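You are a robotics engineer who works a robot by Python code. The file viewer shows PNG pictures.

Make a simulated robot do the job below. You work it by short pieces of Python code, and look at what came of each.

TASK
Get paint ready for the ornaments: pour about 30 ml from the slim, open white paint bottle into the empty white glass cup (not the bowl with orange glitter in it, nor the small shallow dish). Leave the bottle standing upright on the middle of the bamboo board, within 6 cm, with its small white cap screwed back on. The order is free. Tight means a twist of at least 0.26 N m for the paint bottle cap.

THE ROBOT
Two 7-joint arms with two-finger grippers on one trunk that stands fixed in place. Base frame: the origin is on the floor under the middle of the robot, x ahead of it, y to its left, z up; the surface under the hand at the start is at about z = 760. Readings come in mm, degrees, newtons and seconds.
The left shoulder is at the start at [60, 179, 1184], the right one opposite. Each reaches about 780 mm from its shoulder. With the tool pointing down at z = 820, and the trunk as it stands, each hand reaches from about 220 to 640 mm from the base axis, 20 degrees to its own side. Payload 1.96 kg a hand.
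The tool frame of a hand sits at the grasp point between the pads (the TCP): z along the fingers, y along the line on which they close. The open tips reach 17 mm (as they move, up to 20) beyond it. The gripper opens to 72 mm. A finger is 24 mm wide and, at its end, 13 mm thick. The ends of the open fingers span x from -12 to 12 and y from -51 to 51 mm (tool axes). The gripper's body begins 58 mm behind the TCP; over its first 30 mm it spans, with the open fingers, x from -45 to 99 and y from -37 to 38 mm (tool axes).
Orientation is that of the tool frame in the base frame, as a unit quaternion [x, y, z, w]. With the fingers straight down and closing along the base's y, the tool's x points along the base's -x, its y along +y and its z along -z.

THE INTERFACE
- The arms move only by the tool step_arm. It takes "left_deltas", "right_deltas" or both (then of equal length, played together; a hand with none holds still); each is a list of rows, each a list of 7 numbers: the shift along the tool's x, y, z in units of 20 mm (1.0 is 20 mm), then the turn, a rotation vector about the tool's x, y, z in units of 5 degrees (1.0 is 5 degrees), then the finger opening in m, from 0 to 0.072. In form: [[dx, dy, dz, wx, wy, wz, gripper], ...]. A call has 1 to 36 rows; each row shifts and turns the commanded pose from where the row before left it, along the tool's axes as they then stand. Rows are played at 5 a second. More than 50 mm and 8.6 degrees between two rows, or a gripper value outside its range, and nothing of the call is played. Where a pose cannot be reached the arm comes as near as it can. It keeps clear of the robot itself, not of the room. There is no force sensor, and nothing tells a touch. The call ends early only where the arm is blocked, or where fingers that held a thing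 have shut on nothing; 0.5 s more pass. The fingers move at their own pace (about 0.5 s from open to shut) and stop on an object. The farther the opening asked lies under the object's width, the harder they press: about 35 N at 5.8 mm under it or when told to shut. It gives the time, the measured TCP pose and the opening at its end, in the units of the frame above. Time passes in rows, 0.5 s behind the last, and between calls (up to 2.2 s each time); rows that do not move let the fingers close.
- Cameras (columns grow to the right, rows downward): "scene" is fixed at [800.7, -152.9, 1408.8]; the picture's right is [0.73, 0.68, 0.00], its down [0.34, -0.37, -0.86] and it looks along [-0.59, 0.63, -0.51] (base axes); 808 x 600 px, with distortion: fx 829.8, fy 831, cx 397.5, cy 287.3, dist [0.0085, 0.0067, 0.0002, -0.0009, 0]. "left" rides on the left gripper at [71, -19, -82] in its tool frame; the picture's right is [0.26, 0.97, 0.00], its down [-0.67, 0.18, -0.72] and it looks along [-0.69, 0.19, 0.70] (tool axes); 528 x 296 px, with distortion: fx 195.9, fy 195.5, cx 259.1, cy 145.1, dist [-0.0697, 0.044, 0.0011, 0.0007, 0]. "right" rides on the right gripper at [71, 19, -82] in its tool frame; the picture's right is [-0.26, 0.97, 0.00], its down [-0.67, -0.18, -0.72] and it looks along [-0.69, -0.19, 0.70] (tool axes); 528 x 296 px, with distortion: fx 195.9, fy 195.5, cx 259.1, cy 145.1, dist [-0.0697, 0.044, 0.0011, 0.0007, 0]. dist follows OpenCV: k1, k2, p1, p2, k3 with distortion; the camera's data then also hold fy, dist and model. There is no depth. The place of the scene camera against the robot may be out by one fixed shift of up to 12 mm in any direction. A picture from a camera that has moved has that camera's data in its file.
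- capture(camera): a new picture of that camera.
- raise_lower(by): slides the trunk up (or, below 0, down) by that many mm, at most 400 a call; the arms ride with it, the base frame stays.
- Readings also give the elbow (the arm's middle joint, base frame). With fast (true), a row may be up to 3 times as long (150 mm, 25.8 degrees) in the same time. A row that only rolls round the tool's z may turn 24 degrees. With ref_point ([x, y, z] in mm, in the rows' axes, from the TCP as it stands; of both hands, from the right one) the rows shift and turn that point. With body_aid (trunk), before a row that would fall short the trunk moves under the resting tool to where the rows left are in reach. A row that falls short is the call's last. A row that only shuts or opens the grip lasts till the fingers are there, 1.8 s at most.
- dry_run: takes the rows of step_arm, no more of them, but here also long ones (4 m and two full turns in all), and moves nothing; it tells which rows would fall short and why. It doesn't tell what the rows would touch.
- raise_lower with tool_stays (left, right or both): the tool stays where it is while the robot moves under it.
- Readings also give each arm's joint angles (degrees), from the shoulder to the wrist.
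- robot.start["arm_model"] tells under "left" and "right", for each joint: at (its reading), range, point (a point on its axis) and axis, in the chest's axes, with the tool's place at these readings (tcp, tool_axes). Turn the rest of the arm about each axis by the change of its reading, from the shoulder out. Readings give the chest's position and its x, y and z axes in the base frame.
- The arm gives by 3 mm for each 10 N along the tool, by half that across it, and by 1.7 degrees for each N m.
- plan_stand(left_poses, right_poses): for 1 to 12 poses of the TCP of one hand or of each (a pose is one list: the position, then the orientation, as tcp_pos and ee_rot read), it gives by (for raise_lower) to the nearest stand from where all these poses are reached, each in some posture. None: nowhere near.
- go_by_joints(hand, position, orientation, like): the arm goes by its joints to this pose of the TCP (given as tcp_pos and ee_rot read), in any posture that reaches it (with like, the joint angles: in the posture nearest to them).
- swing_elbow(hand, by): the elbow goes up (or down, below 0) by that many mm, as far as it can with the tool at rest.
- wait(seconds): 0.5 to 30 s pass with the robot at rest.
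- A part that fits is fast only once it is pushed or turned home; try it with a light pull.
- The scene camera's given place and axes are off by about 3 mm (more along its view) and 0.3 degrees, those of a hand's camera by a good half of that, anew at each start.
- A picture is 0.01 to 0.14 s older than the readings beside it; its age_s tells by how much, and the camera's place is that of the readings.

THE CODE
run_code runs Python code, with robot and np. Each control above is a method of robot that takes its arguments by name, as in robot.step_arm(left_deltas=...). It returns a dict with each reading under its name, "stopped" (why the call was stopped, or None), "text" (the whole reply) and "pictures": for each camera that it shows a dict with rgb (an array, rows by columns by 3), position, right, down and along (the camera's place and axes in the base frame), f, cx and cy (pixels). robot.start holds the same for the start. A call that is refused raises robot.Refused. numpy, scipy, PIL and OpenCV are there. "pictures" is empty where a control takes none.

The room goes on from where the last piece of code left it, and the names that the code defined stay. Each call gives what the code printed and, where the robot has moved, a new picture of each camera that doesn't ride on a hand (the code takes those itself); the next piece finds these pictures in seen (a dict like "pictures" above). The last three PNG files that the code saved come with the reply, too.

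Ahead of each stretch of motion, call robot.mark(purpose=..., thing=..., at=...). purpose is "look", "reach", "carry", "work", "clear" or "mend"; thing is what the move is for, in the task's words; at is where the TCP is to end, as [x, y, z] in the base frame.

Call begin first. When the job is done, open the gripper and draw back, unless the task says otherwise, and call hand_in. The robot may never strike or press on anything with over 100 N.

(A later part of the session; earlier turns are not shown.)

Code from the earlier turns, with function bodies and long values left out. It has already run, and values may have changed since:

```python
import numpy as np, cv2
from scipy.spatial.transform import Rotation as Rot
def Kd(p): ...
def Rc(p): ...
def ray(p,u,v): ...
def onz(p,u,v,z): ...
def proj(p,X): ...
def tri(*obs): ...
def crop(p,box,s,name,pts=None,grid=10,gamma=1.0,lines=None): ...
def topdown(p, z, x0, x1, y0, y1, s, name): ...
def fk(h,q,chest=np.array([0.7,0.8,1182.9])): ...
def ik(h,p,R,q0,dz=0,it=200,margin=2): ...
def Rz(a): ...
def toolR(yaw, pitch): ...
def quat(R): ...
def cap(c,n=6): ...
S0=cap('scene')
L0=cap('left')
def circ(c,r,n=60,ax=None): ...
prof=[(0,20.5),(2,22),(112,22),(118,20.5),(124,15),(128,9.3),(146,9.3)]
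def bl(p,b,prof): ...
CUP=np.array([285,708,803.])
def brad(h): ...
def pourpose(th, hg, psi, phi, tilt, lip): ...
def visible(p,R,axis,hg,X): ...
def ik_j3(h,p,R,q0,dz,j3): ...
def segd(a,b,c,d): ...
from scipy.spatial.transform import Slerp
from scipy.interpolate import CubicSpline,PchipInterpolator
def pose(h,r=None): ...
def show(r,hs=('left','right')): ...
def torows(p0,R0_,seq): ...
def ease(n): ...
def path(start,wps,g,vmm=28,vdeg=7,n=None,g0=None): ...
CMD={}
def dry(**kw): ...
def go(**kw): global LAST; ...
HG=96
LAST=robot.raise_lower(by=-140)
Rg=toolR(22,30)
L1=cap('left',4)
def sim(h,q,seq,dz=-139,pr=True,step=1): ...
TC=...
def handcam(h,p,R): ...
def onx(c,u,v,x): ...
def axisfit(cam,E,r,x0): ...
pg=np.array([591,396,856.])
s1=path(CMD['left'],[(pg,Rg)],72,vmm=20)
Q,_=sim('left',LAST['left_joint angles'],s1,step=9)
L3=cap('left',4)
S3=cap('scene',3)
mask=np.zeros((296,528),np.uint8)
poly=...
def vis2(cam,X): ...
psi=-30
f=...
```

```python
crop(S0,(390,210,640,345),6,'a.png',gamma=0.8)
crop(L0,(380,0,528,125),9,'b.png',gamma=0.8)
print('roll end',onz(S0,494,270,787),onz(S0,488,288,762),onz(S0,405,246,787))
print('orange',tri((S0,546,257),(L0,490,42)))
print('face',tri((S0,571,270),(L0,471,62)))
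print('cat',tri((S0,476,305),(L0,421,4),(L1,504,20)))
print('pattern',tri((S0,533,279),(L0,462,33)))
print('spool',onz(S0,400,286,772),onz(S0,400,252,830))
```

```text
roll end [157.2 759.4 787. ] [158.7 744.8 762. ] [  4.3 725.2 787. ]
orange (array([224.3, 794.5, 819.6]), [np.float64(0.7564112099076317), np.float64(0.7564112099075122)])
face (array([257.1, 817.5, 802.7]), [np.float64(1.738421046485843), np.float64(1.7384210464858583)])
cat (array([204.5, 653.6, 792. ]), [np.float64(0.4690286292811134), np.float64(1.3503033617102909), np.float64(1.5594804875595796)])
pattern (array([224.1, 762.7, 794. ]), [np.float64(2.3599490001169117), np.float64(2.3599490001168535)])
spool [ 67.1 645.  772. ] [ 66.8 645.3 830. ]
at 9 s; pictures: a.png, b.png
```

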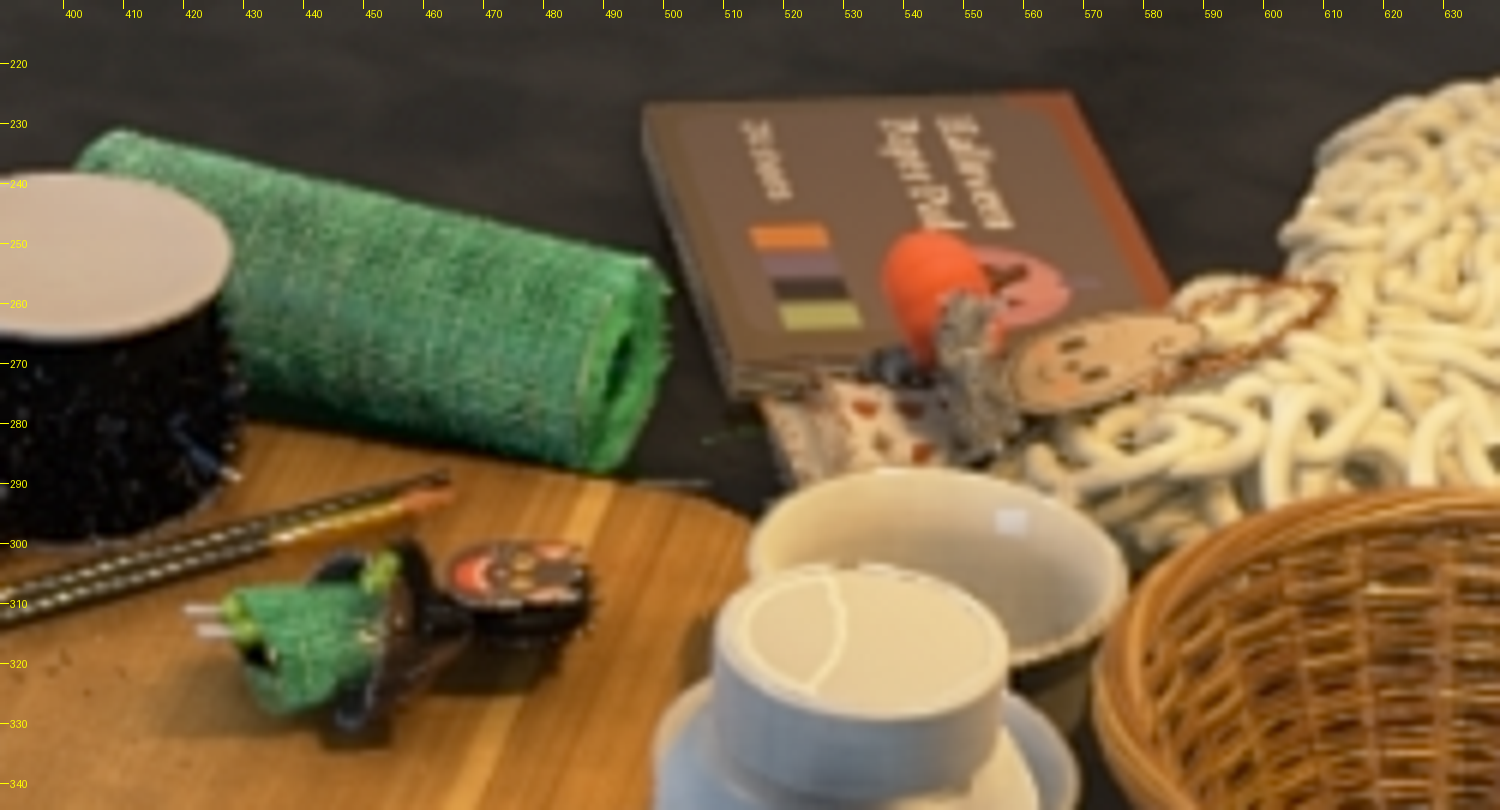

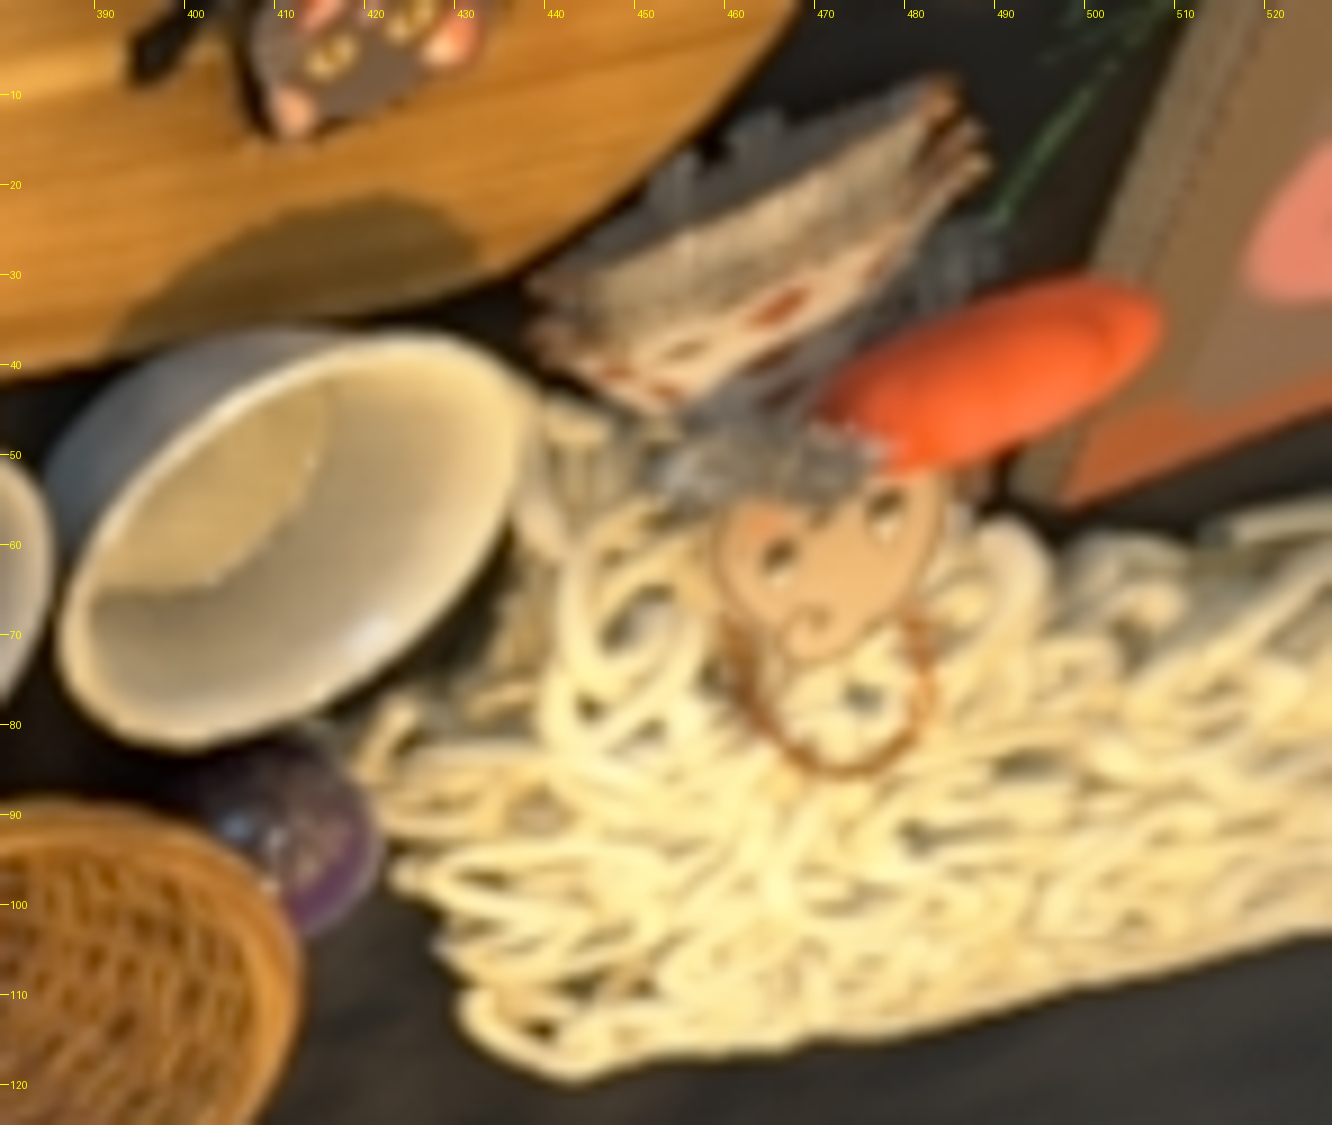

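```python
PSI,PHI=-27,23;HG=95
def lipat(t):
    z=max(843-8.3*np.sin(np.radians(t))+146*np.cos(np.radians(t)),846)
    return np.array([*(CUP+Rz(PSI)@np.array([-9,4,0]))[:2],z])
def pp(t,dz=0): return pourpose(30,HG,PSI,PHI,t,lipat(t)+[0,0,dz])[:2]
OBS={'jar':(367.5,544,37,870),'jarcap':(367.5,544,29,896),'stack':(398,460,42,885),'stack2':(460,555,42,845),'stack3':(320,437,42,822),'basket':(441,700,105,835),'tin':(460,367,50,798),'orange':(224,795,16,836),'spool':(67,645,46,832),'witch':(185,612,40,812),'cup':(285,708,45,804),'bowl':(330,622,45,804),'skirt':(224,763,35,803),'box':(431,243,70,808)}
AXT=toolR(0,30).T@np.array([0,0,1.])
def handpts(p,R,bottle=True,g=44):
    T=[[x,y,z] for x in(-12,12) for y in(-g/2-15,-g/2,g/2,g/2+15) for z in(19,0,-25,-50)]+[[x,y,z] for x in(-45,-20,22) for y in(-38,0,38) for z in(-58,-88)]
    T+=[[x,y,z] for x,z in((99,-91),(80,-72),(80,-110),(95,-120),(70,-135)) for y in(-36,0,36)]
    T=np.vstack([T]+[circ([0,0,z],r,13) for z,r in((-100,42),(-130,42),(-160,50),(-188,58),(-215,55))])
    if bottle:T=np.vstack([T]+[circ(AXT*(h-HG),brad(h),17,AXT) for h in(2,20,40,60,80,110,146)])
    return p+T@R.T
def clear(X,obs=None):
    out={}
    for k,(x,y,r,z) in (obs or OBS).items():
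        a=np.linalg.norm(X[:,:2]-[x,y],axis=1)-r;b=X[:,2]-z
        out[k]=np.where((a>0)&(b>0),np.hypot(a,b),np.maximum(a,b)).min()
    a,b=np.array([4,725,787.]),np.array([157,759,787.]);t=np.clip((X-a)@(b-a)/((b-a)@(b-a)),0,1)
    out['roll']=(np.linalg.norm(X-a-t[:,None]*(b-a),axis=1)-27).min()
    return [(k,round(v)) for k,v in sorted(out.items(),key=lambda kv:kv[1])[:3]]
Rm=Slerp([0,1],Rot.from_matrix([toolR(34,30),pp(50)[1]]))(0.3).as_matrix()
s2=path((pg,Rg),[(pg+[-2,1,45],Rg),([560,445,970],toolR(25,30)),([455,595,992],toolR(34,30)),([330,700,980],Rm),pp(50,4)],34)
Q,_=sim('left',LAST['left_joint angles'],s2,pr=False)
for q,(p,R,g) in zip(Q,s2):print(q,p,round(np.degrees(np.arccos(min(1,(R@AXT)[2])))),clear(handpts(p,R)))
s3=[(*pp(t),34) for t in range(55,106,5)]
Q,_=sim('left',Q[-1],s3)
for q,(p,R,g) in zip(Q,s3):print(p,clear(handpts(p,R)),f(vis2(handcam('left',p,R),circ([*CUP[:2],776],34,37)[:-1])))
dry(left=s2)
```

```text
[  -9.8   55.8  -39.   102.2  162.    32.9 -133.9] [591.  396.  860.8] 0 [('tin', 23), ('box', 24), ('stack', 54)]
[  -9.9   53.2  -39.3  103.1  160.1   31.7 -133.5] [590.6 396.2 875. ] 0 [('box', 33), ('tin', 37), ('stack', 53)]
[  -9.9   49.1  -39.5  104.3  157.    29.7 -132.8] [589.3 396.8 897. ] 0 [('stack', 52), ('box', 53), ('tin', 59)]
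[  -9.5   44.4  -39.8  105.4  153.3   27.  -131.8] [585.1 402.5 922.3] 0 [('stack', 50), ('tin', 66), ('box', 77)]
[  -7.1   39.6  -39.4  106.2  147.9   24.8 -130. ] [576.2 417.9 947.4] 0 [('stack', 41), ('tin', 79), ('box', 104)]
[  -3.8   36.   -38.5  106.5  142.3   23.5 -127.8] [565.  436.9 965.7] 0 [('stack', 43), ('tin', 92), ('stack2', 98)]
[  -1.1   34.5  -38.2  106.8  139.1   23.5 -126.3] [553.7 455.  973.3] 0 [('stack', 48), ('stack2', 81), ('tin', 100)]
[   1.9   33.5  -37.9  106.8  135.9   23.9 -124.7] [540.9 475.5 978.6] 0 [('stack', 53), ('stack2', 64), ('jarcap', 86)]
[   5.4   32.9  -37.7  106.5  132.3   24.7 -122.6] [526.5 498.  983.1] 0 [('stack2', 51), ('stack', 58), ('jarcap', 70)]
[   9.1   32.7  -37.6  105.8  128.6   25.8 -120.3] [510.9 521.7 986.7] 0 [('stack2', 49), ('jarcap', 57), ('stack', 61)]
[  12.7   32.9  -37.8  105.   125.2   27.2 -118. ] [494.3 545.6 989.4] 0 [('stack2', 51), ('jarcap', 53), ('stack', 64)]
[  16.    33.4  -38.2  104.   122.3   28.9 -115.9] [477.1 568.7 991.2] 0 [('stack2', 53), ('jarcap', 55), ('jar', 60)]
[  19.1   34.2  -38.7  103.   120.2   30.6 -114.3] [459.5 590.  992. ] 0 [('jarcap', 52), ('jar', 53), ('stack2', 54)]
[  21.8   35.   -39.6  101.7  116.7   31.7 -113.1] [441.1 609.7 991.8] 2 [('jarcap', 47), ('jar', 49), ('stack2', 53)]
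[  24.4   36.1  -40.7  100.3  113.2   33.1 -112.3] [420.9 629.8 990.8] 4 [('jarcap', 50), ('jar', 51), ('stack2', 58)]
[  27.1   37.5  -41.9   98.7  110.3   34.6 -112. ] [399.4 649.5 989.2] 7 [('basket', 59), ('jar', 60), ('jarcap', 62)]
[  29.7   38.9  -43.1   97.2  108.2   36.1 -112.3] [377.5 667.9 987. ] 9 [('basket', 57), ('jarcap', 72), ('jar', 76)]
[  32.1   40.4  -44.2   95.8  106.8   37.5 -113.3] [356.  684.  984.3] 12 [('basket', 54), ('bowl', 86), ('jarcap', 89)]
[  34.    41.5  -45.2   95.   105.9   38.4 -114.7] [335.7 696.9 981. ] 14 [('basket', 51), ('cup', 82), ('bowl', 85)]
[  34.2   42.5  -46.9   95.   105.3   36.6 -118. ] [316.9 706.7 976.1] 20 [('basket', 54), ('cup', 77), ('orange', 85)]
[  33.8   44.2  -48.4   95.4  106.8   33.6 -123.5] [298.6 715.8 966.4] 26 [('orange', 65), ('cup', 69), ('basket', 70)]
[  33.3   46.5  -49.7   96.1  110.8   30.7 -130.9] [280.9 723.7 952.7] 33 [('orange', 44), ('cup', 59), ('skirt', 60)]
[  32.3   49.9  -51.5   97.   117.8   28.4 -140.1] [263.8 730.1 936.1] 40 [('orange', 23), ('skirt', 48), ('cup', 54)]
[  30.7   54.   -54.    97.8  125.6   27.4 -148.1] [250.  733.9 920.8] 46 [('orange', 14), ('skirt', 37), ('roll', 42)]
[  29.4   57.1  -55.9   98.4  130.7   27.4 -152.5] [241.9 735.4 911.3] 49 [('orange', 18), ('roll', 30), ('skirt', 31)]
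[  28.9   58.2  -56.6   98.6  132.4   27.4 -153.9] [239.2 735.8 908.1] 50 [('orange', 19), ('roll', 26), ('skirt', 28)]
0 [  26.3   62.7  -59.1   98.5  138.    26.5 -158.2] 0.0 [ 269.  315. 1153.] [ 205.  585. 1004.]
1 [  23.8   67.1  -61.7   98.5  142.7   25.3 -161.4] 0.0 [ 281.  309. 1135.] [212. 582. 993.]
2 [  21.4   72.   -64.2   98.2  147.2   24.1 -164. ] 0.0 [ 291.  302. 1114.] [218. 578. 981.]
3 [  19.1   77.3  -66.6   97.8  151.5   22.8 -166.1] 0.0 [ 301.  295. 1091.] [225. 575. 967.]
4 [  17.    82.8  -68.9   97.1  155.5   21.1 -167.6] 0.0 [ 308.  288. 1066.] [231. 572. 953.]
5 [  15.1   88.5  -71.    96.2  159.2   19.1 -168.7] 0.0 [ 312.  280. 1041.] [237. 569. 938.]
6 [  13.4   94.2  -73.    95.1  162.4   16.6 -169.4] 0.0 [ 313.  272. 1015.] [243. 566. 923.]
7 [  11.8   97.8  -75.1   94.7  163.5   14.1 -170.2] 0.0 [313. 265. 999.] [249. 563. 918.]
8 [  10.3  101.3  -77.2   94.4  163.5   11.7 -170.1] 0.0 [312. 258. 984.] [255. 560. 914.]
9 [   9.   104.7  -79.1   93.9  163.5    9.2 -170.4] 0.0 [311. 252. 970.] [260. 557. 909.]
10 [   7.9  107.8  -80.8   93.4  163.5    6.6 -170.9] 0.0 [308. 247. 957.] [264. 555. 904.]
[237.3 736.8 897.5] [('roll', 18), ('orange', 18), ('skirt', 24)] ############.................#######
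[235.7 737.6 890.5] [('roll', 14), ('orange', 20), ('skirt', 27)] ############.................#######
[234.5 738.2 883.1] [('roll', 12), ('orange', 18), ('skirt', 29)] ############..................######
[233.6 738.7 875.5] [('roll', 11), ('orange', 17), ('skirt', 29)] ############..................######
[233.  739.  867.6] [('roll', 11), ('orange', 16), ('skirt', 23)] ###########...................######
[232.8 739.1 859.5] [('roll', 12), ('orange', 14), ('skirt', 14)] ###########...................######
[232.9 739.  851.3] [('skirt', 6), ('orange', 10), ('roll', 11)] ##...######....................#####
[233.4 738.8 854.3] [('skirt', 8), ('orange', 14), ('cup', 15)] .#.....####...................###...
[234.2 738.4 858.7] [('skirt', 13), ('orange', 17), ('cup', 19)] ........####..................##....
[235.3 737.8 863. ] [('skirt', 18), ('orange', 23), ('cup', 23)] .........####.......................
[236.8 737.  867.2] [('jar', 18), ('jarcap', 22), ('cup', 22)] ..........###.......................
every row is in reach
at 9 s; pictures: scene
```

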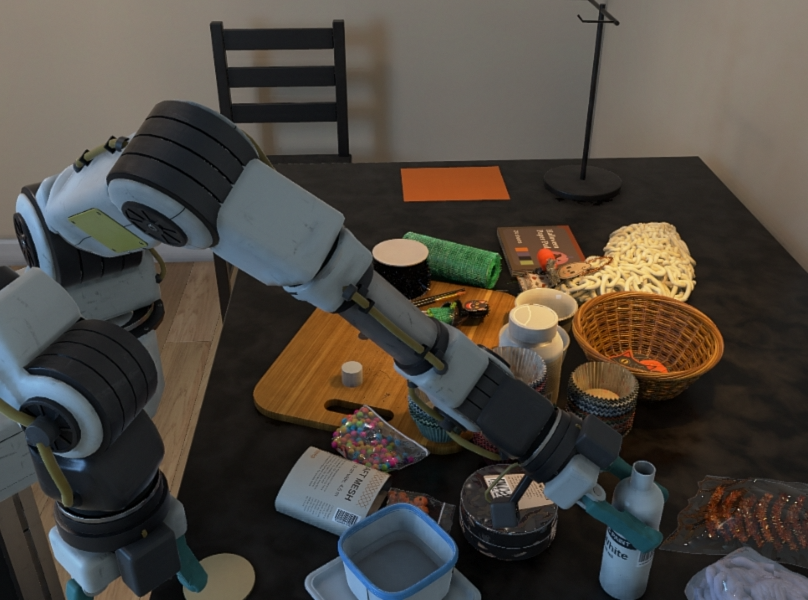

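```python
def lipat(t):
    z=max(843-8.3*np.sin(np.radians(t))+146*np.cos(np.radians(t)),850)
    return np.array([*(CUP+Rz(PSI)@np.array([-9,OFF,0]))[:2],z])
for PSI,PHI,OFF in((-26,26,7),(-25,29,10),(-25,32,10)):
    Rm=Slerp([0,1],Rot.from_matrix([toolR(34,30),pp(50)[1]]))(0.35).as_matrix()
    s2=path((pg,Rg),[(pg+[-2,1,45],Rg),([560,445,970],toolR(25,30)),([455,595,992],toolR(34,30)),([320,700,985],Rm),pp(50,6)],34)
    Q,_=sim('left',LAST['left_joint angles'],s2,pr=False)
    print(PSI,PHI,[clear(handpts(p,R))[0] for p,R,g in s2[-7:]])
    ts=list(range(55,101,5));s3=[(*pp(t),34) for t in ts]
    Q,_=sim('left',Q[-1],s3,pr=False)
    for t,q,(p,R,g) in zip(ts,Q,s3):print(t,q.round(),clear(handpts(p,R)),f(vis2(handcam('left',p,R),circ([*CUP[:2],776],34,37)[:-1])))
```

```text
-26 26 [('basket', 62), ('orange', 72), ('orange', 50), ('orange', 29), ('orange', 17), ('orange', 18), ('orange', 20)]
55 [  29.   60.  -56.   97.  130.   24. -155.] [('orange', 18), ('roll', 18), ('skirt', 24)] ############.................#######
60 [  26.   64.  -59.   97.  135.   23. -159.] [('roll', 15), ('orange', 19), ('skirt', 27)] ############.................#######
65 [  24.   69.  -62.   97.  140.   22. -161.] [('roll', 13), ('orange', 17), ('skirt', 29)] ############.................#######
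70 [  21.   74.  -64.   96.  144.   20. -164.] [('roll', 12), ('orange', 17), ('skirt', 29)] ############.................#######
75 [  19.   79.  -67.   96.  148.   19. -165.] [('roll', 12), ('orange', 15), ('cup', 23)] ############..................######
80 [  17.   85.  -69.   95.  151.   17. -166.] [('roll', 12), ('orange', 12), ('skirt', 14)] ############..................######
85 [  15.   90.  -71.   94.  153.   14. -167.] [('skirt', 8), ('orange', 10), ('cup', 14)] ###..#######..................######
90 [  13.   93.  -73.   94.  154.   12. -168.] [('skirt', 12), ('orange', 15), ('cup', 19)] .#.....#####..................####..
95 [  12.   96.  -75.   93.  154.    9. -168.] [('skirt', 17), ('orange', 19), ('cup', 23)] ........#####................####...
100 [  11.   99.  -77.   93.  154.    7. -169.] [('jarcap', 21), ('skirt', 21), ('orange', 25)] .........####................##.....
-25 29 [('basket', 62), ('orange', 72), ('orange', 50), ('orange', 29), ('orange', 17), ('orange', 18), ('orange', 19)]
55 [  31.   58.  -54.   95.  121.   23. -150.] [('orange', 17), ('roll', 18), ('skirt', 25)] #############...............########
60 [  29.   62.  -56.   95.  126.   21. -154.] [('roll', 15), ('orange', 18), ('skirt', 27)] ############.................#######
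65 [  26.   66.  -59.   95.  130.   19. -158.] [('roll', 13), ('orange', 17), ('skirt', 29)] ############.................#######
70 [  23.   71.  -62.   94.  135.   18. -160.] [('roll', 12), ('orange', 16), ('skirt', 29)] ############.................#######
75 [  21.   76.  -64.   94.  138.   16. -161.] [('roll', 12), ('orange', 14), ('cup', 23)] ############.................#######
80 [  19.   81.  -67.   93.  141.   14. -162.] [('orange', 11), ('roll', 12), ('skirt', 14)] ############.................#######
85 [  17.   86.  -69.   92.  143.   12. -163.] [('skirt', 8), ('orange', 9), ('cup', 14)] ##....######.................#######
90 [  15.   88.  -70.   92.  144.    9. -164.] [('skirt', 12), ('orange', 14), ('cup', 19)] .#......#####................#####..
95 [  14.   91.  -72.   91.  143.    6. -164.] [('skirt', 17), ('orange', 18), ('cup', 24)] .........####................####...
100 [  13.   93.  -73.   91.  143.    3. -165.] [('skirt', 21), ('jarcap', 22), ('orange', 24)] ..........####...............###....
-25 32 [('basket', 62), ('orange', 72), ('orange', 50), ('orange', 29), ('orange', 17), ('orange', 18), ('orange', 19)]
55 [  34.   56.  -52.   94.  113.   23. -146.] [('orange', 17), ('roll', 18), ('skirt', 25)] #############...............########
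60 [  31.   59.  -53.   94.  117.   20. -150.] [('roll', 15), ('orange', 18), ('skirt', 27)] ############................########
65 [  29.   63.  -56.   94.  121.   18. -154.] [('roll', 13), ('orange', 17), ('skirt', 29)] ############................########
70 [  26.   67.  -58.   93.  126.   16. -157.] [('roll', 12), ('orange', 17), ('skirt', 29)] ############.................#######
75 [  23.   72.  -61.   93.  130.   15. -159.] [('roll', 12), ('orange', 15), ('cup', 22)] ############.................#######
80 [  21.   77.  -64.   92.  133.   13. -160.] [('orange', 11), ('roll', 12), ('skirt', 14)] ############.................#######
85 [  19.   81.  -66.   91.  135.   10. -161.] [('skirt', 8), ('orange', 9), ('cup', 13)] #.......####.................#######
90 [  17.   83.  -67.   91.  135.    7. -162.] [('skirt', 12), ('orange', 14), ('cup', 18)] .........####................#####..
95 [  16.   86.  -68.   91.  134.    4. -162.] [('skirt', 17), ('orange', 18), ('cup', 24)] .........####................###....
100 [  15.   88.  -69.   90.  134.    1. -163.] [('skirt', 21), ('orange', 24), ('jarcap', 25)] ..........####..............###.....
at 9 s; pictures: none, as the robot has not moved
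```

```python
PSI,PHI,OFF=-26,26,7
Rm=Slerp([0,1],Rot.from_matrix([toolR(34,30),pp(50)[1]]))(0.35).as_matrix()
s2=path((pg,Rg),[(pg+[-2,1,45],Rg),([560,445,970],toolR(25,30)),([455,595,992],toolR(34,30)),([320,700,985],Rm),pp(50,6)],34)
robot.mark(purpose='carry',thing='white paint bottle to the empty white glass cup',at=pp(50,6)[0].round().tolist())
go(left=s2)
L4=cap('left',6);S4=cap('scene',4);C4=CMD['left']
c4=handcam('left',*C4)
crop(L4,(0,0,528,296),3,'a.png',lines=[proj(c4,circ(CUP,44)),proj(c4,circ([*CUP[:2],765],29))],grid=20)
crop(S4,(420,150,640,350),5,'b.png',pts=proj(S4,[lipat(50)+[0,0,6]]))
print(np.abs(L4['rgbf']-L3['rgbf'])[20:100,250:300].mean())
```

```text
t 15.0 stopped None chest [1.9, 2.7, 1042.9]
left [239.4, 738.8, 912.0] [-0.105, 0.892, 0.406, 0.17] 40.9 [32.0, 54.1, -53.1, 97.5, 124.2, 25.3, -151.7] [242.6, 323.7, 1186.5]
 err [-0.7  1.1  1.9] [-0.   0.  -0.1]
32.228277777777784
at 16 s; pictures: scene, a.png, b.png
```

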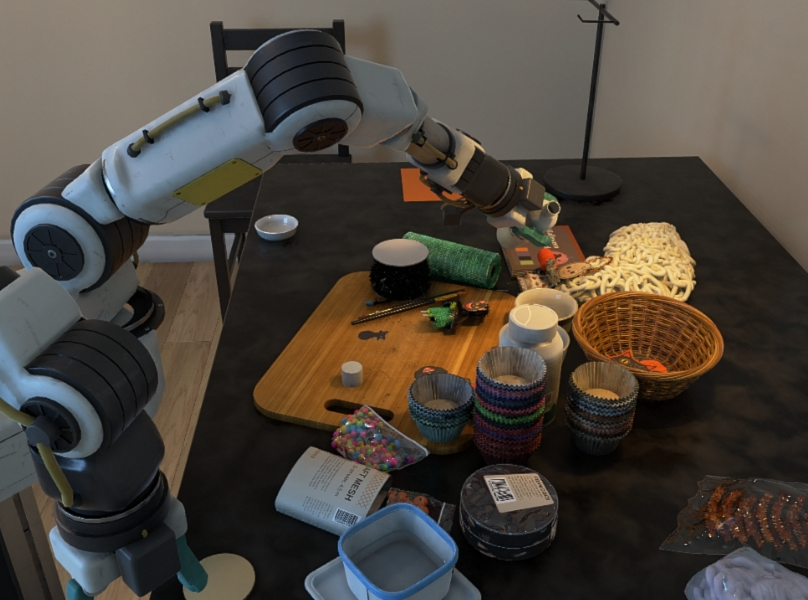

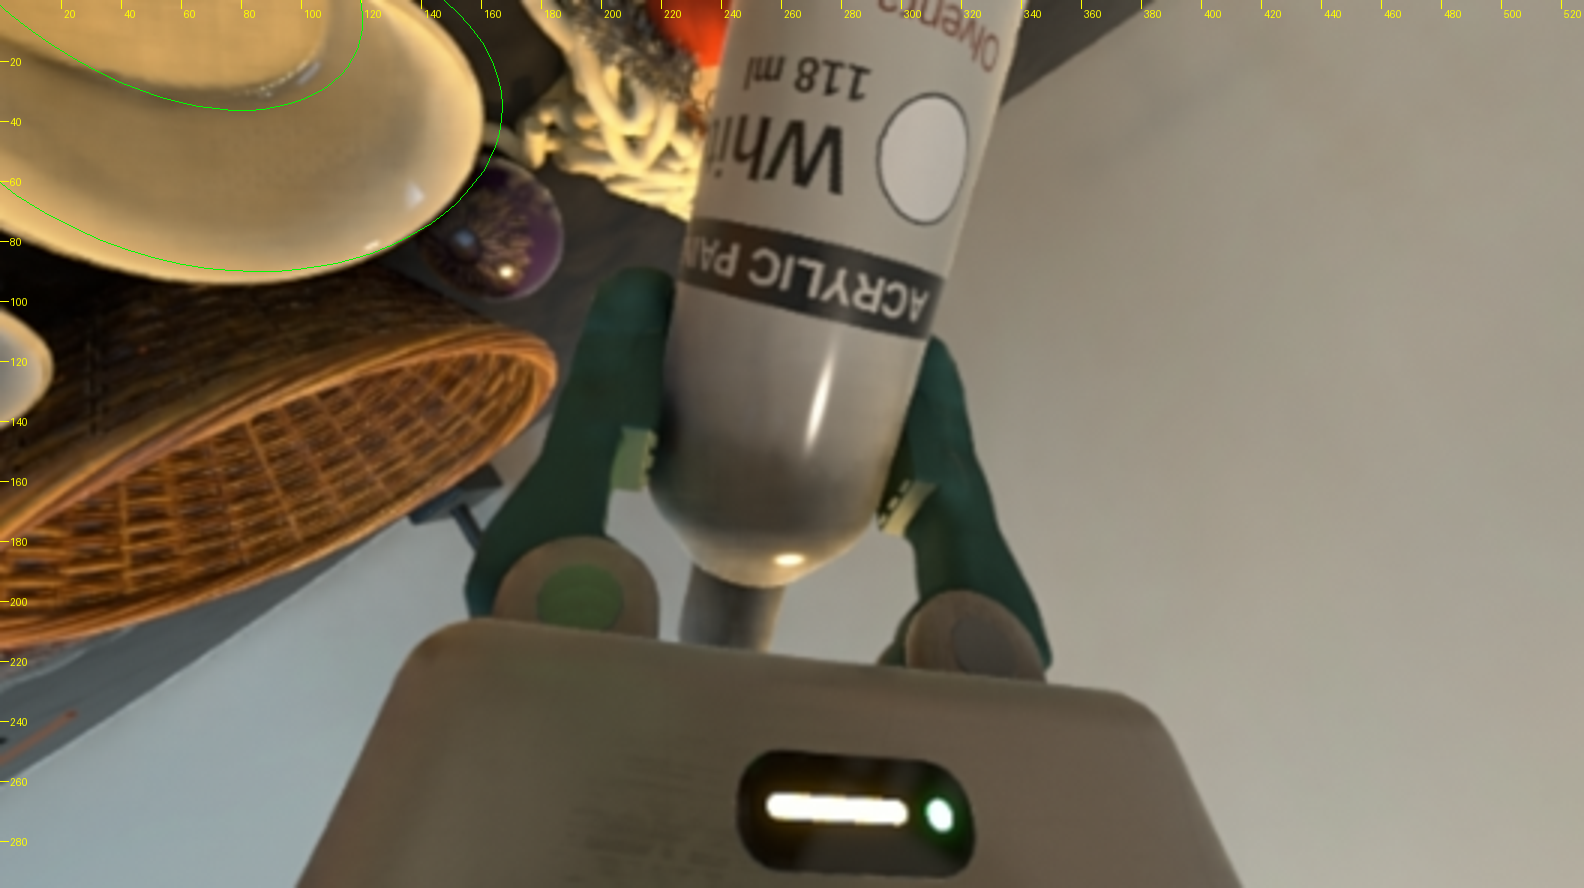

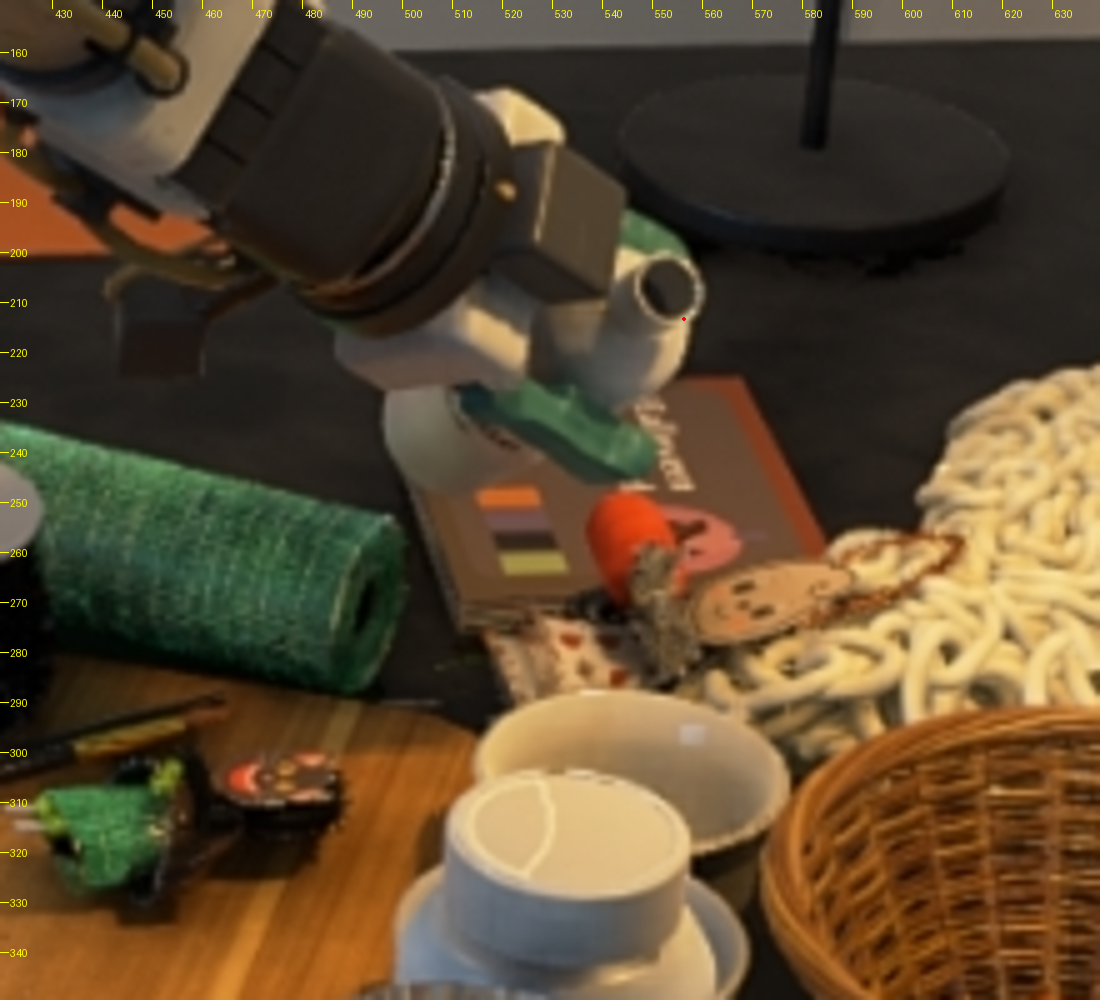

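```python
from scipy.ndimage import map_coordinates,gaussian_filter,gaussian_filter1d
from scipy.optimize import least_squares
def gray(p): return p.get('rgbf',p['rgb']).astype(float)@np.array([.4,.45,.15])
def snap(p,pts,w=2.5,sign=0,img=None,dens=4):
    # pts: rough polyline; returns subpixel edge points
    g=gaussian_filter(gray(p) if img is None else img,0.7);pts=np.array(pts,float)
    s=np.r_[0,np.cumsum(np.linalg.norm(np.diff(pts,axis=0),axis=1))];cs=CubicSpline(s,pts);out=[]
    for t in np.arange(0,s[-1],dens):
        c=cs(t);d=cs(t,1);n=np.array([-d[1],d[0]])/np.linalg.norm(d);k=np.arange(-w,w+.01,.1)
        v=map_coordinates(g,[c[1]+k*n[1],c[0]+k*n[0]],order=3,mode='nearest');dv=np.gradient(v);dv=abs(dv) if sign==0 else dv*sign
        i=dv.argmax()
        if 0<i<len(k)-1: out.append(c+k[i]*n)
    return np.array(out)
def cres(cam,E,c,r):
    q=proj(cam,circ(c,r,721));d=np.linalg.norm(E[:,None]-q[None],axis=2);i=np.clip(d.argmin(1),1,719)
    t=q[i+1]-q[i-1];t/=np.linalg.norm(t,axis=1)[:,None];e=E-q[i];return e[:,0]*t[:,1]-e[:,1]*t[:,0]
rimL0=snap(L0,[(425,36.5),(432,39),(436,44)],dens=2);rimL0=np.vstack([rimL0,snap(L0,[(435,58),(428,68),(418,76),(408,80.5),(398,82),(390,78.5),(386,70),(388,61),(395,51),(405,43),(416,38)])])
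rimS0=np.vstack([snap(S0,[(559,320),(566,318.5),(572,315.5)],dens=2),snap(S0,[(576.5,309),(577,304),(574,299)],dens=2),snap(S0,[(521,292.5),(516,297),(514,302),(515,305)],dens=2)])
rimL1=snap(L1,[(508,91),(493,105),(470,118),(447,123.5),(433,120),(428.5,112),(433,101),(446,88),(464,77),(488,69.5),(505,70.5)])
rimL4=snap(L4,[(3,77.5),(30,88),(60,93),(90,93),(120,86.5),(140,75),(155,58),(160.5,38),(157,20),(148,8),(141,2)])
flL4=snap(L4,[(3,13),(25,22),(50,28),(75,28.5),(95,22),(105,13),(107.5,2)])
flL0=snap(L0,[(391,65),(398,65.3),(404,63.5),(410,58),(414,52),(416,44)],dens=2)
cams=[L0,S0,L1,L4];Es=[rimL0,rimS0,rimL1,rimL4]
def shifted(c,d): q=dict(c);q['position']=c['position']+d;return q
def ff(x):
    out=[]
    for i,(c,E) in enumerate(zip(cams,Es)): out+= [cres(shifted(c,x[6+3*i:9+3*i]),E,x[:3],x[3])/0.5,x[6+3*i:9+3*i]/(2.5 if i!=3 else 1.2)]
    out+=[cres(shifted(L0,x[6:9]),flL0,[x[0],x[1],x[4]],x[5])/.5,cres(shifted(L4,x[15:18]),flL4,[x[0],x[1],x[4]],x[5])/.5]
    return np.concatenate(out)
s=least_squares(ff,np.r_[CUP,44,765,27,np.zeros(12)]);print(s.x[:6],s.x[6:].reshape(-1,3),np.std(s.fun))
print(L4['position'],c4['position'])
cc=shifted(L4,s.x[15:18])
crop(L4,(0,0,180,110),8,'a.png',pts=np.vstack([rimL4,flL4]),lines=[proj(cc,circ(s.x[:3],s.x[3])),proj(cc,circ([*s.x[:2],s.x[4]],s.x[5]))])
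cc=shifted(L1,s.x[12:15])
crop(L1,(350,55,528,140),8,'b.png',pts=rimL1,lines=[proj(cc,circ(s.x[:3],s.x[3])),proj(cc,circ([*s.x[:2],s.x[4]],s.x[5]))],gamma=.7)
```

```text
[285.2 702.4 807.7  43.5 757.   33.2] [[ 1.3  0.9 -1.3]
 [-1.8 -1.9  1.9]
 [ 0.9  1.9 -1.7]
 [-0.1 -0.2  0.3]] 1.0497632572418594
[162.8 660.1 919.9] [161.9 658.9 919. ]
at 16 s; pictures: a.png, b.png
```

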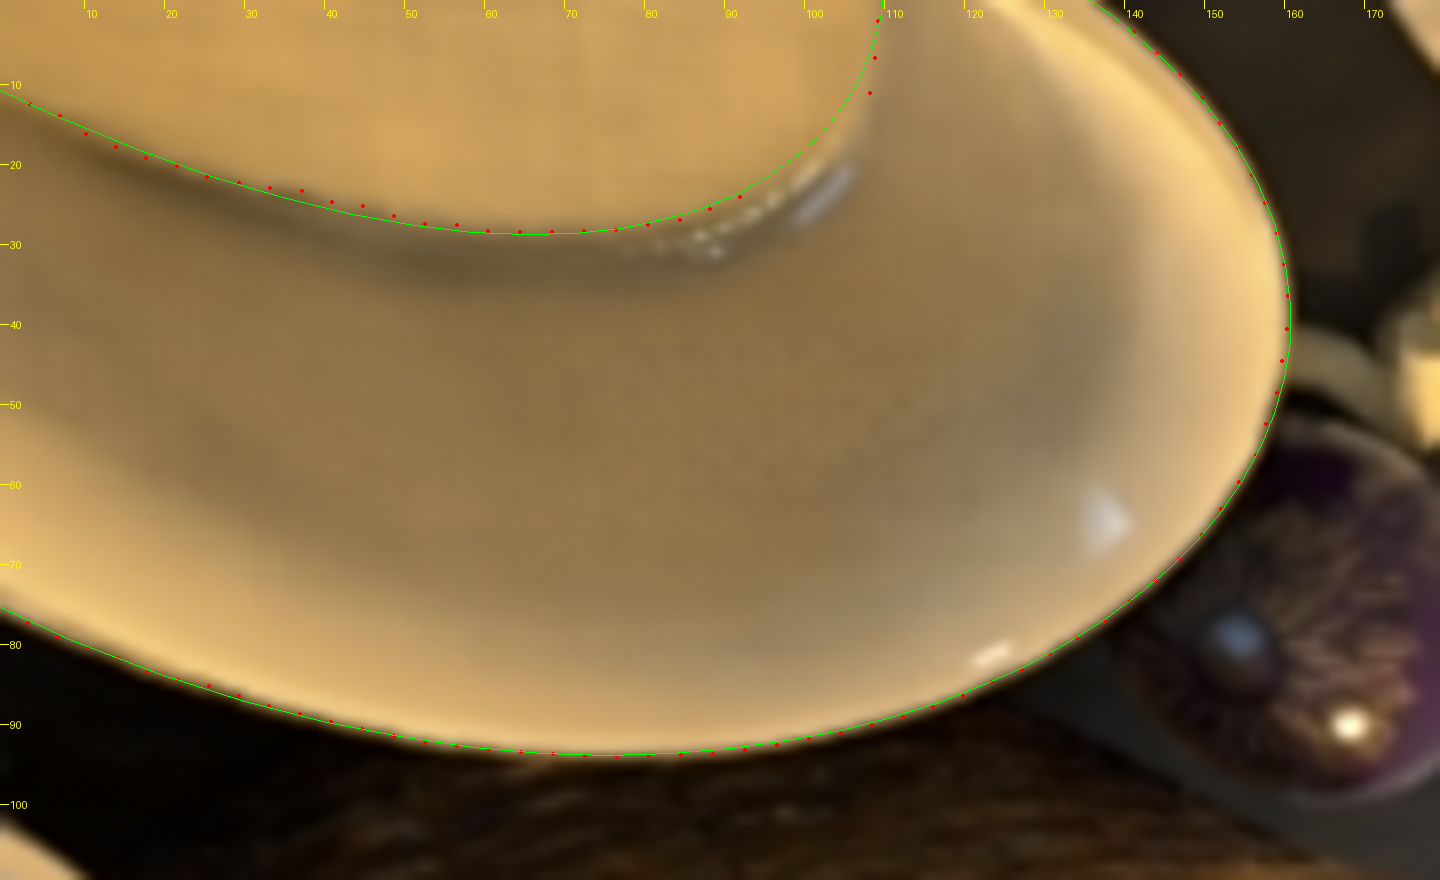

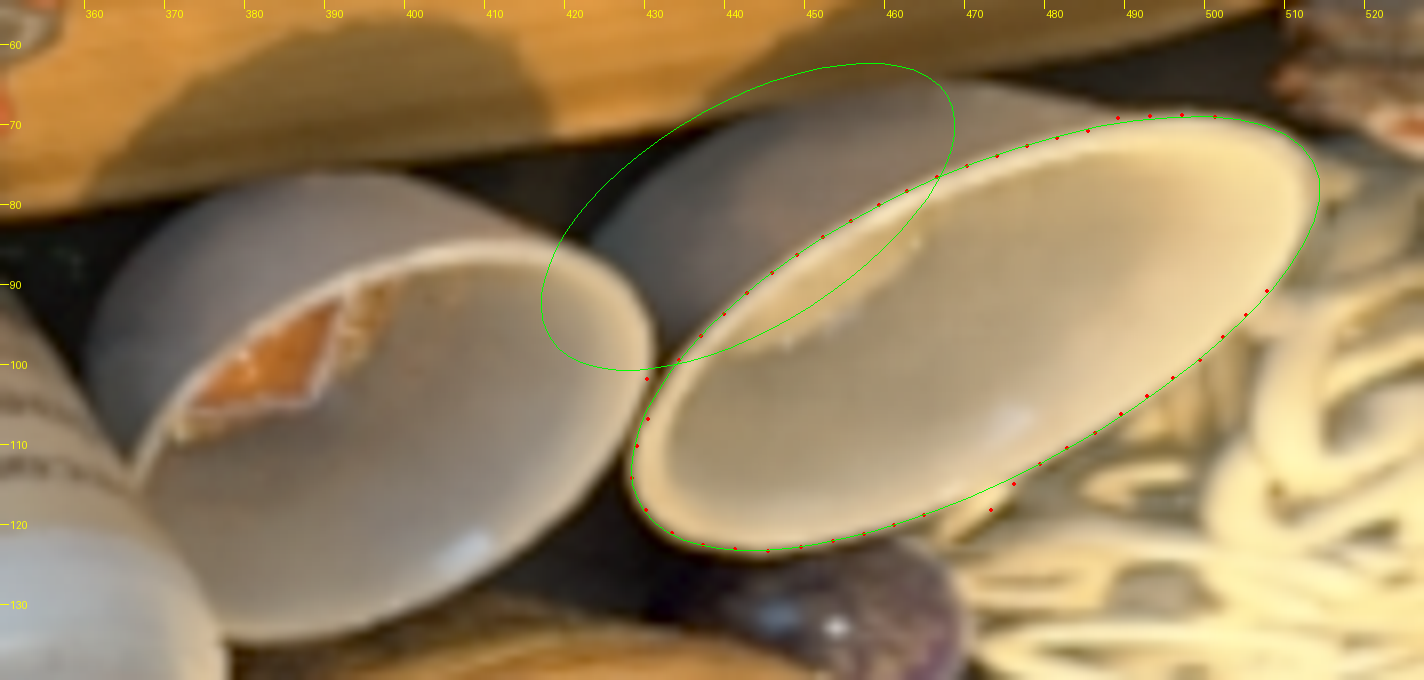

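```python
CUP=np.array([285,702.5,807.])
def lipat(t):
    z=max(846-8.3*np.sin(np.radians(t))+146*np.cos(np.radians(t)),856)
    return np.array([*(CUP+Rz(PSI)@np.array([-9,OFF+2,0]))[:2],z])
robot.mark(purpose='work',thing='pour paint from the bottle into the white glass cup',at=pp(82)[0].round().tolist())
seq=[(*pp(50+16*e,6*(1-e)),34) for e in ease(7)]
go(left=seq);TILT=66
LOG=[]
def look(n=1,scene=True):
    r=robot.capture(camera='left');L=r['pictures']['left'];L['t']=r.get('t');L['cmd']=CMD['left'];L['tilt']=TILT;L['tmove']=LAST['t']
    LOG.append(L)
    crop(L,(0,0,280,240),5,'a.png',grid=20)
    if scene:
        S=robot.capture(camera='scene')['pictures']['scene'];L['S']=S
        crop(S,(450,190,610,340),7,'b.png')
    return L
L5=look();print(L5['t'])
```

```text
t 17.5 stopped None chest [2.0, 2.6, 1042.9]
left [237.6, 736.7, 885.9] [-0.042, 0.88, 0.47, 0.063] 40.9 [19.6, 73.2, -67.6, 98.2, 136.7, 24.8, -153.7] [297.3, 295.6, 1109.7]
 err [1.7 0.3 1.3] [-0.   0.1 -0.2]
None
at 19 s; pictures: scene, a.png, b.png
```

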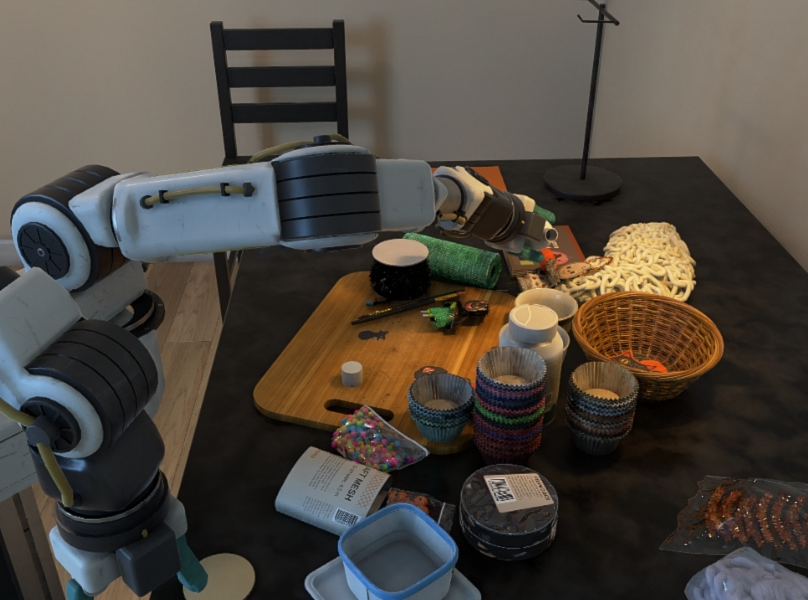

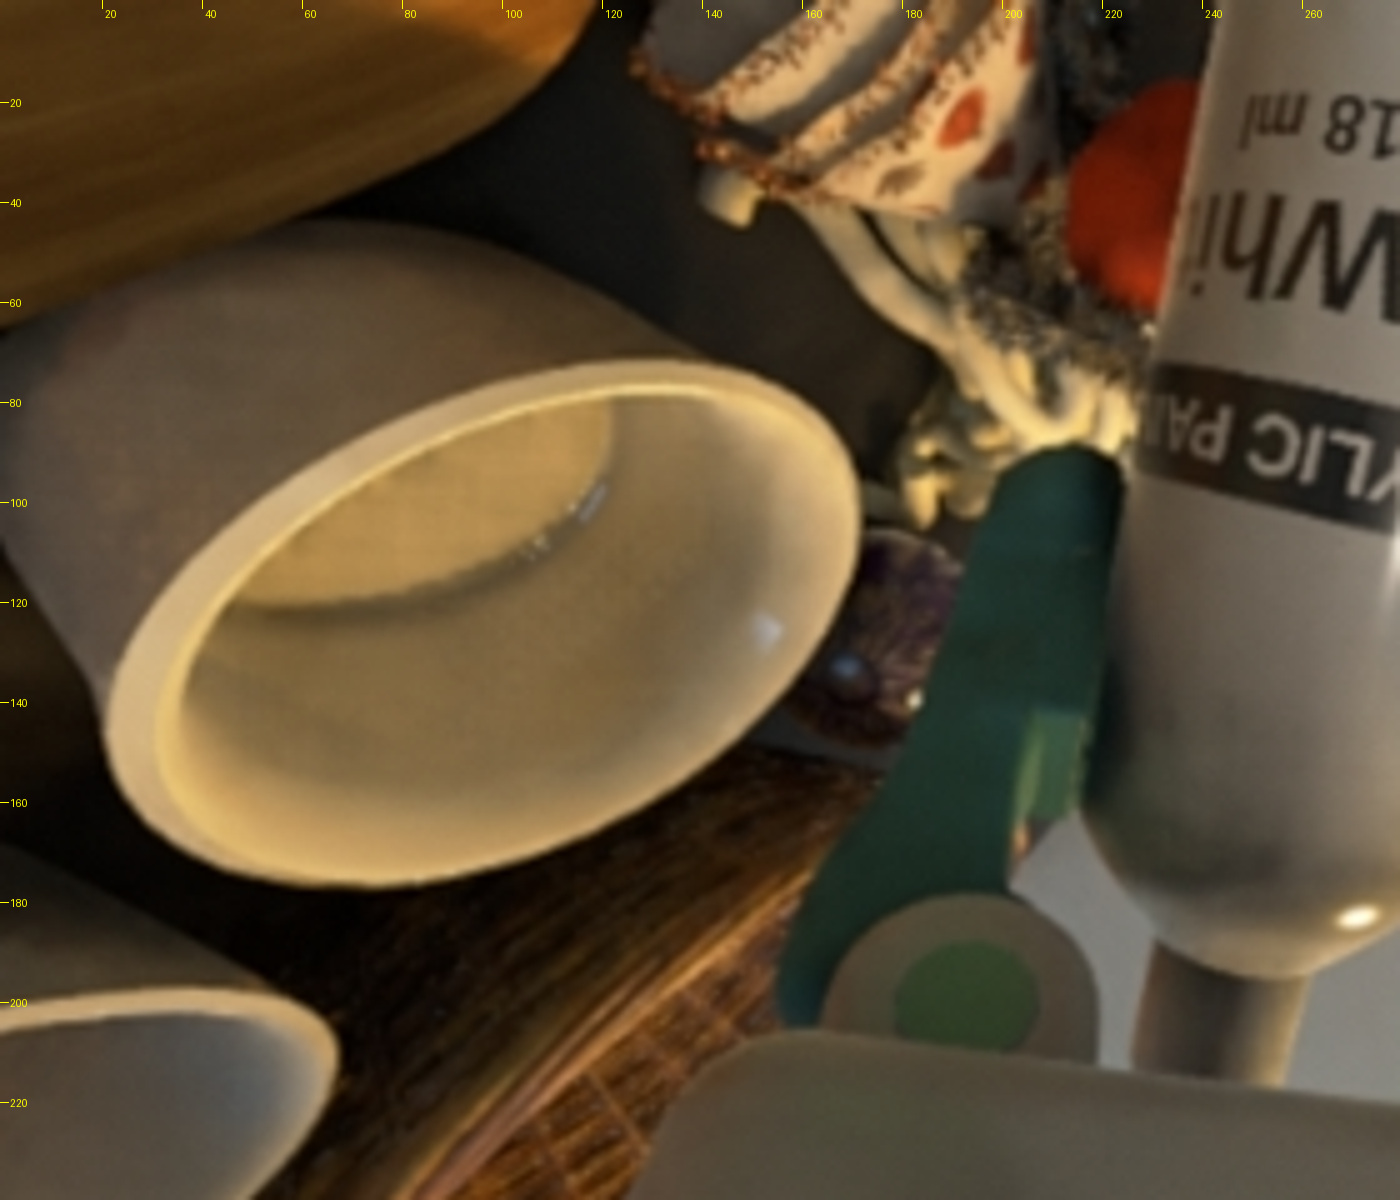

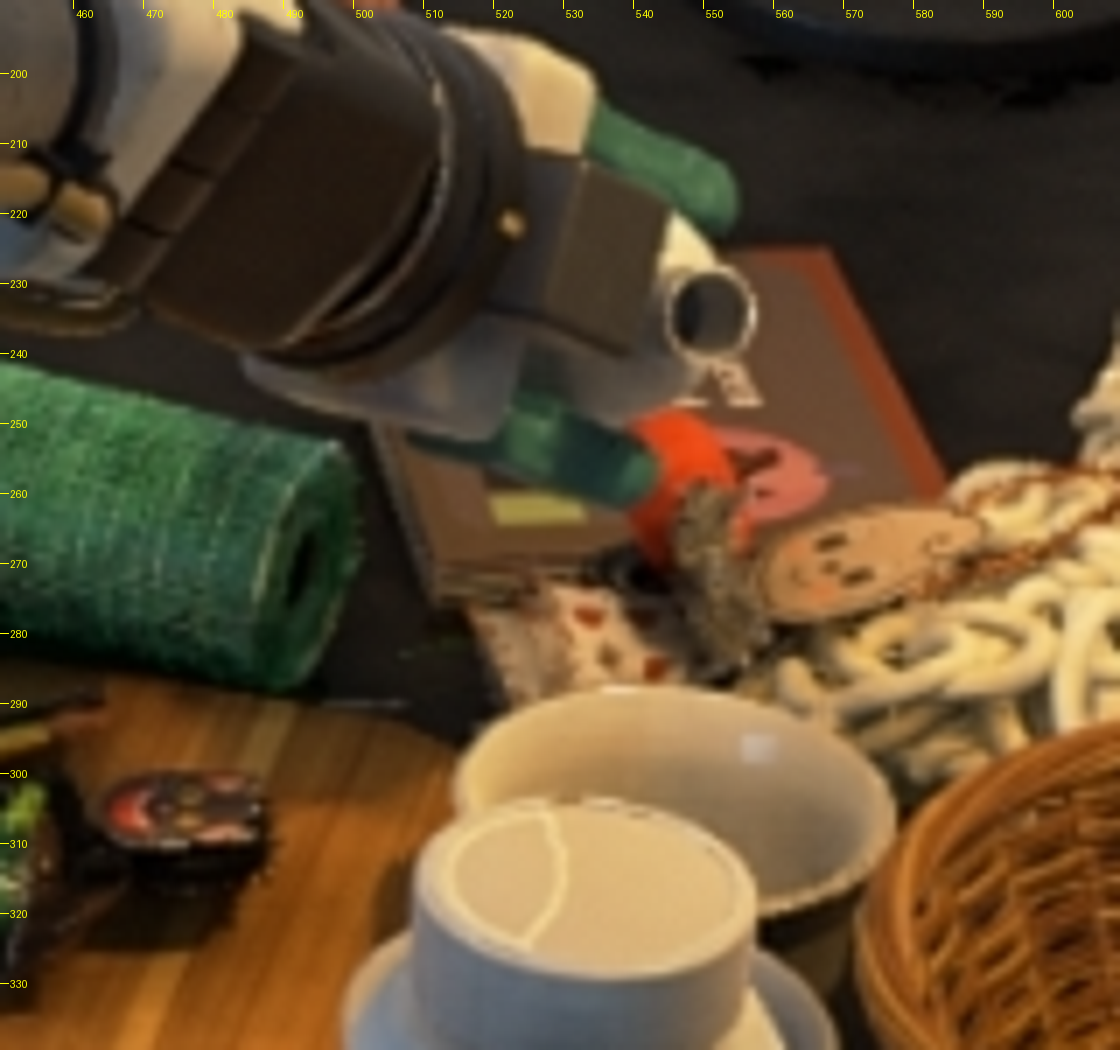

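```python
L5=cap('left',6);C5=CMD['left']
rimL5=snap(L5,[(146,74),(160,81),(169,93),(171,105),(166,120),(156,137),(138,154),(115,167),(90,175),(65,176.5),(42,172),(27,161),(21.5,148)])
rimL5=np.vstack([rimL5,snap(L5,[(23,134),(35,116),(55,98),(80,83),(105,74),(130,71.5)])])
inL5=snap(L5,[(37,136),(47,117),(65,100),(90,86),(115,79.5),(135,78)])
flL5=snap(L5,[(48,119.5),(60,120.5),(75,119.5),(90,114.5),(101,108.5),(112,100),(119,92),(122,82)],dens=3)
flL1=snap(L1,[(440,99),(448,97),(456,92),(463,86),(466,81)],dens=2)
flL4=snap(L4,[(3,13),(25,22),(50,28),(75,28.5),(95,24),(105,16),(109,2)])
cams=[L0,S0,L1,handcam('left',*C4),handcam('left',*C5)];Es=[rimL0,rimS0,rimL1,rimL4,rimL5];Fs=[flL0,None,flL1,flL4,flL5]
def ff(x):
    out=[]
    for i,(c,E,F) in enumerate(zip(cams,Es,Fs)):
        d=x[7+3*i:10+3*i];c=shifted(c,d)
        out+= [cres(c,E,x[:3],x[3])/0.6,d/(2.5 if i<3 else 1.0)]
        if F is not None:out+=[cres(c,F,[x[0],x[1],x[4]],x[5])/.6]
    out+=[cres(c,inL5,x[:3],x[6])/.6]
    return np.concatenate(out)
s=least_squares(ff,np.r_[CUP,44,765,27,40,np.zeros(15)],loss='soft_l1');print(s.x[:7],s.x[7:].reshape(-1,3),np.std(s.fun))
cc=shifted(cams[4],s.x[19:22]);X=s.x
crop(L5,(0,30,190,190),7,'a.png',pts=np.vstack([rimL5,flL5,inL5]),lines=[proj(cc,circ(X[:3],X[3])),proj(cc,circ(X[:3],X[6])),proj(cc,circ([*X[:2],X[4]],X[5]))],gamma=.7)
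# outer profile: largest radius at each height that stays inside the outline
sil=np.vstack([snap(L5,[(20,139),(12,125),(3,110)],w=3),snap(L5,[(140,71),(125,61),(110,52),(95,46),(80,43.5),(64,43.5)],w=3)])
for z in range(760,808,4):
    print(z,min(np.linalg.norm(onz(cc,u,v,z)[:2]-X[:2]) for u,v in sil[:9]).round(1),min(np.linalg.norm(onz(cc,u,v,z)[:2]-X[:2]) for u,v in sil[9:]).round(1))
crop(L5,(0,30,190,190),7,'b.png',pts=sil,gamma=.7)
print('red leaf',tri((S0,533.5,277.5),(cc,192,23)),'orange',tri((S0,546,256),(cc,235,39)))
```

```text
[283.8 701.5 807.1  43.5 758.7  31.9  39.2] [[-0.2  0.6 -2.4]
 [-3.3 -2.5  1.2]
 [-0.7 -0.4 -1.4]
 [ 0.   0.1  0.8]
 [ 0.5  0.2 -0.3]] 1.223368456384259
760 36.3 30.9
764 35.8 33.3
768 35.8 34.7
772 36.1 35.6
776 36.7 36.7
780 37.4 37.3
784 38.0 37.6
788 38.6 37.5
792 39.3 37.9
796 40.2 38.8
800 41.3 40.1
804 42.8 41.9
red leaf (array([223.8, 766.2, 796. ]), [np.float64(0.9442394422626852), np.float64(0.944239442262661)]) orange (array([225.3, 791.4, 819.9]), [np.float64(3.5009027918948274), np.float64(3.500902791894872)])
at 21 s; pictures: a.png, b.png
```

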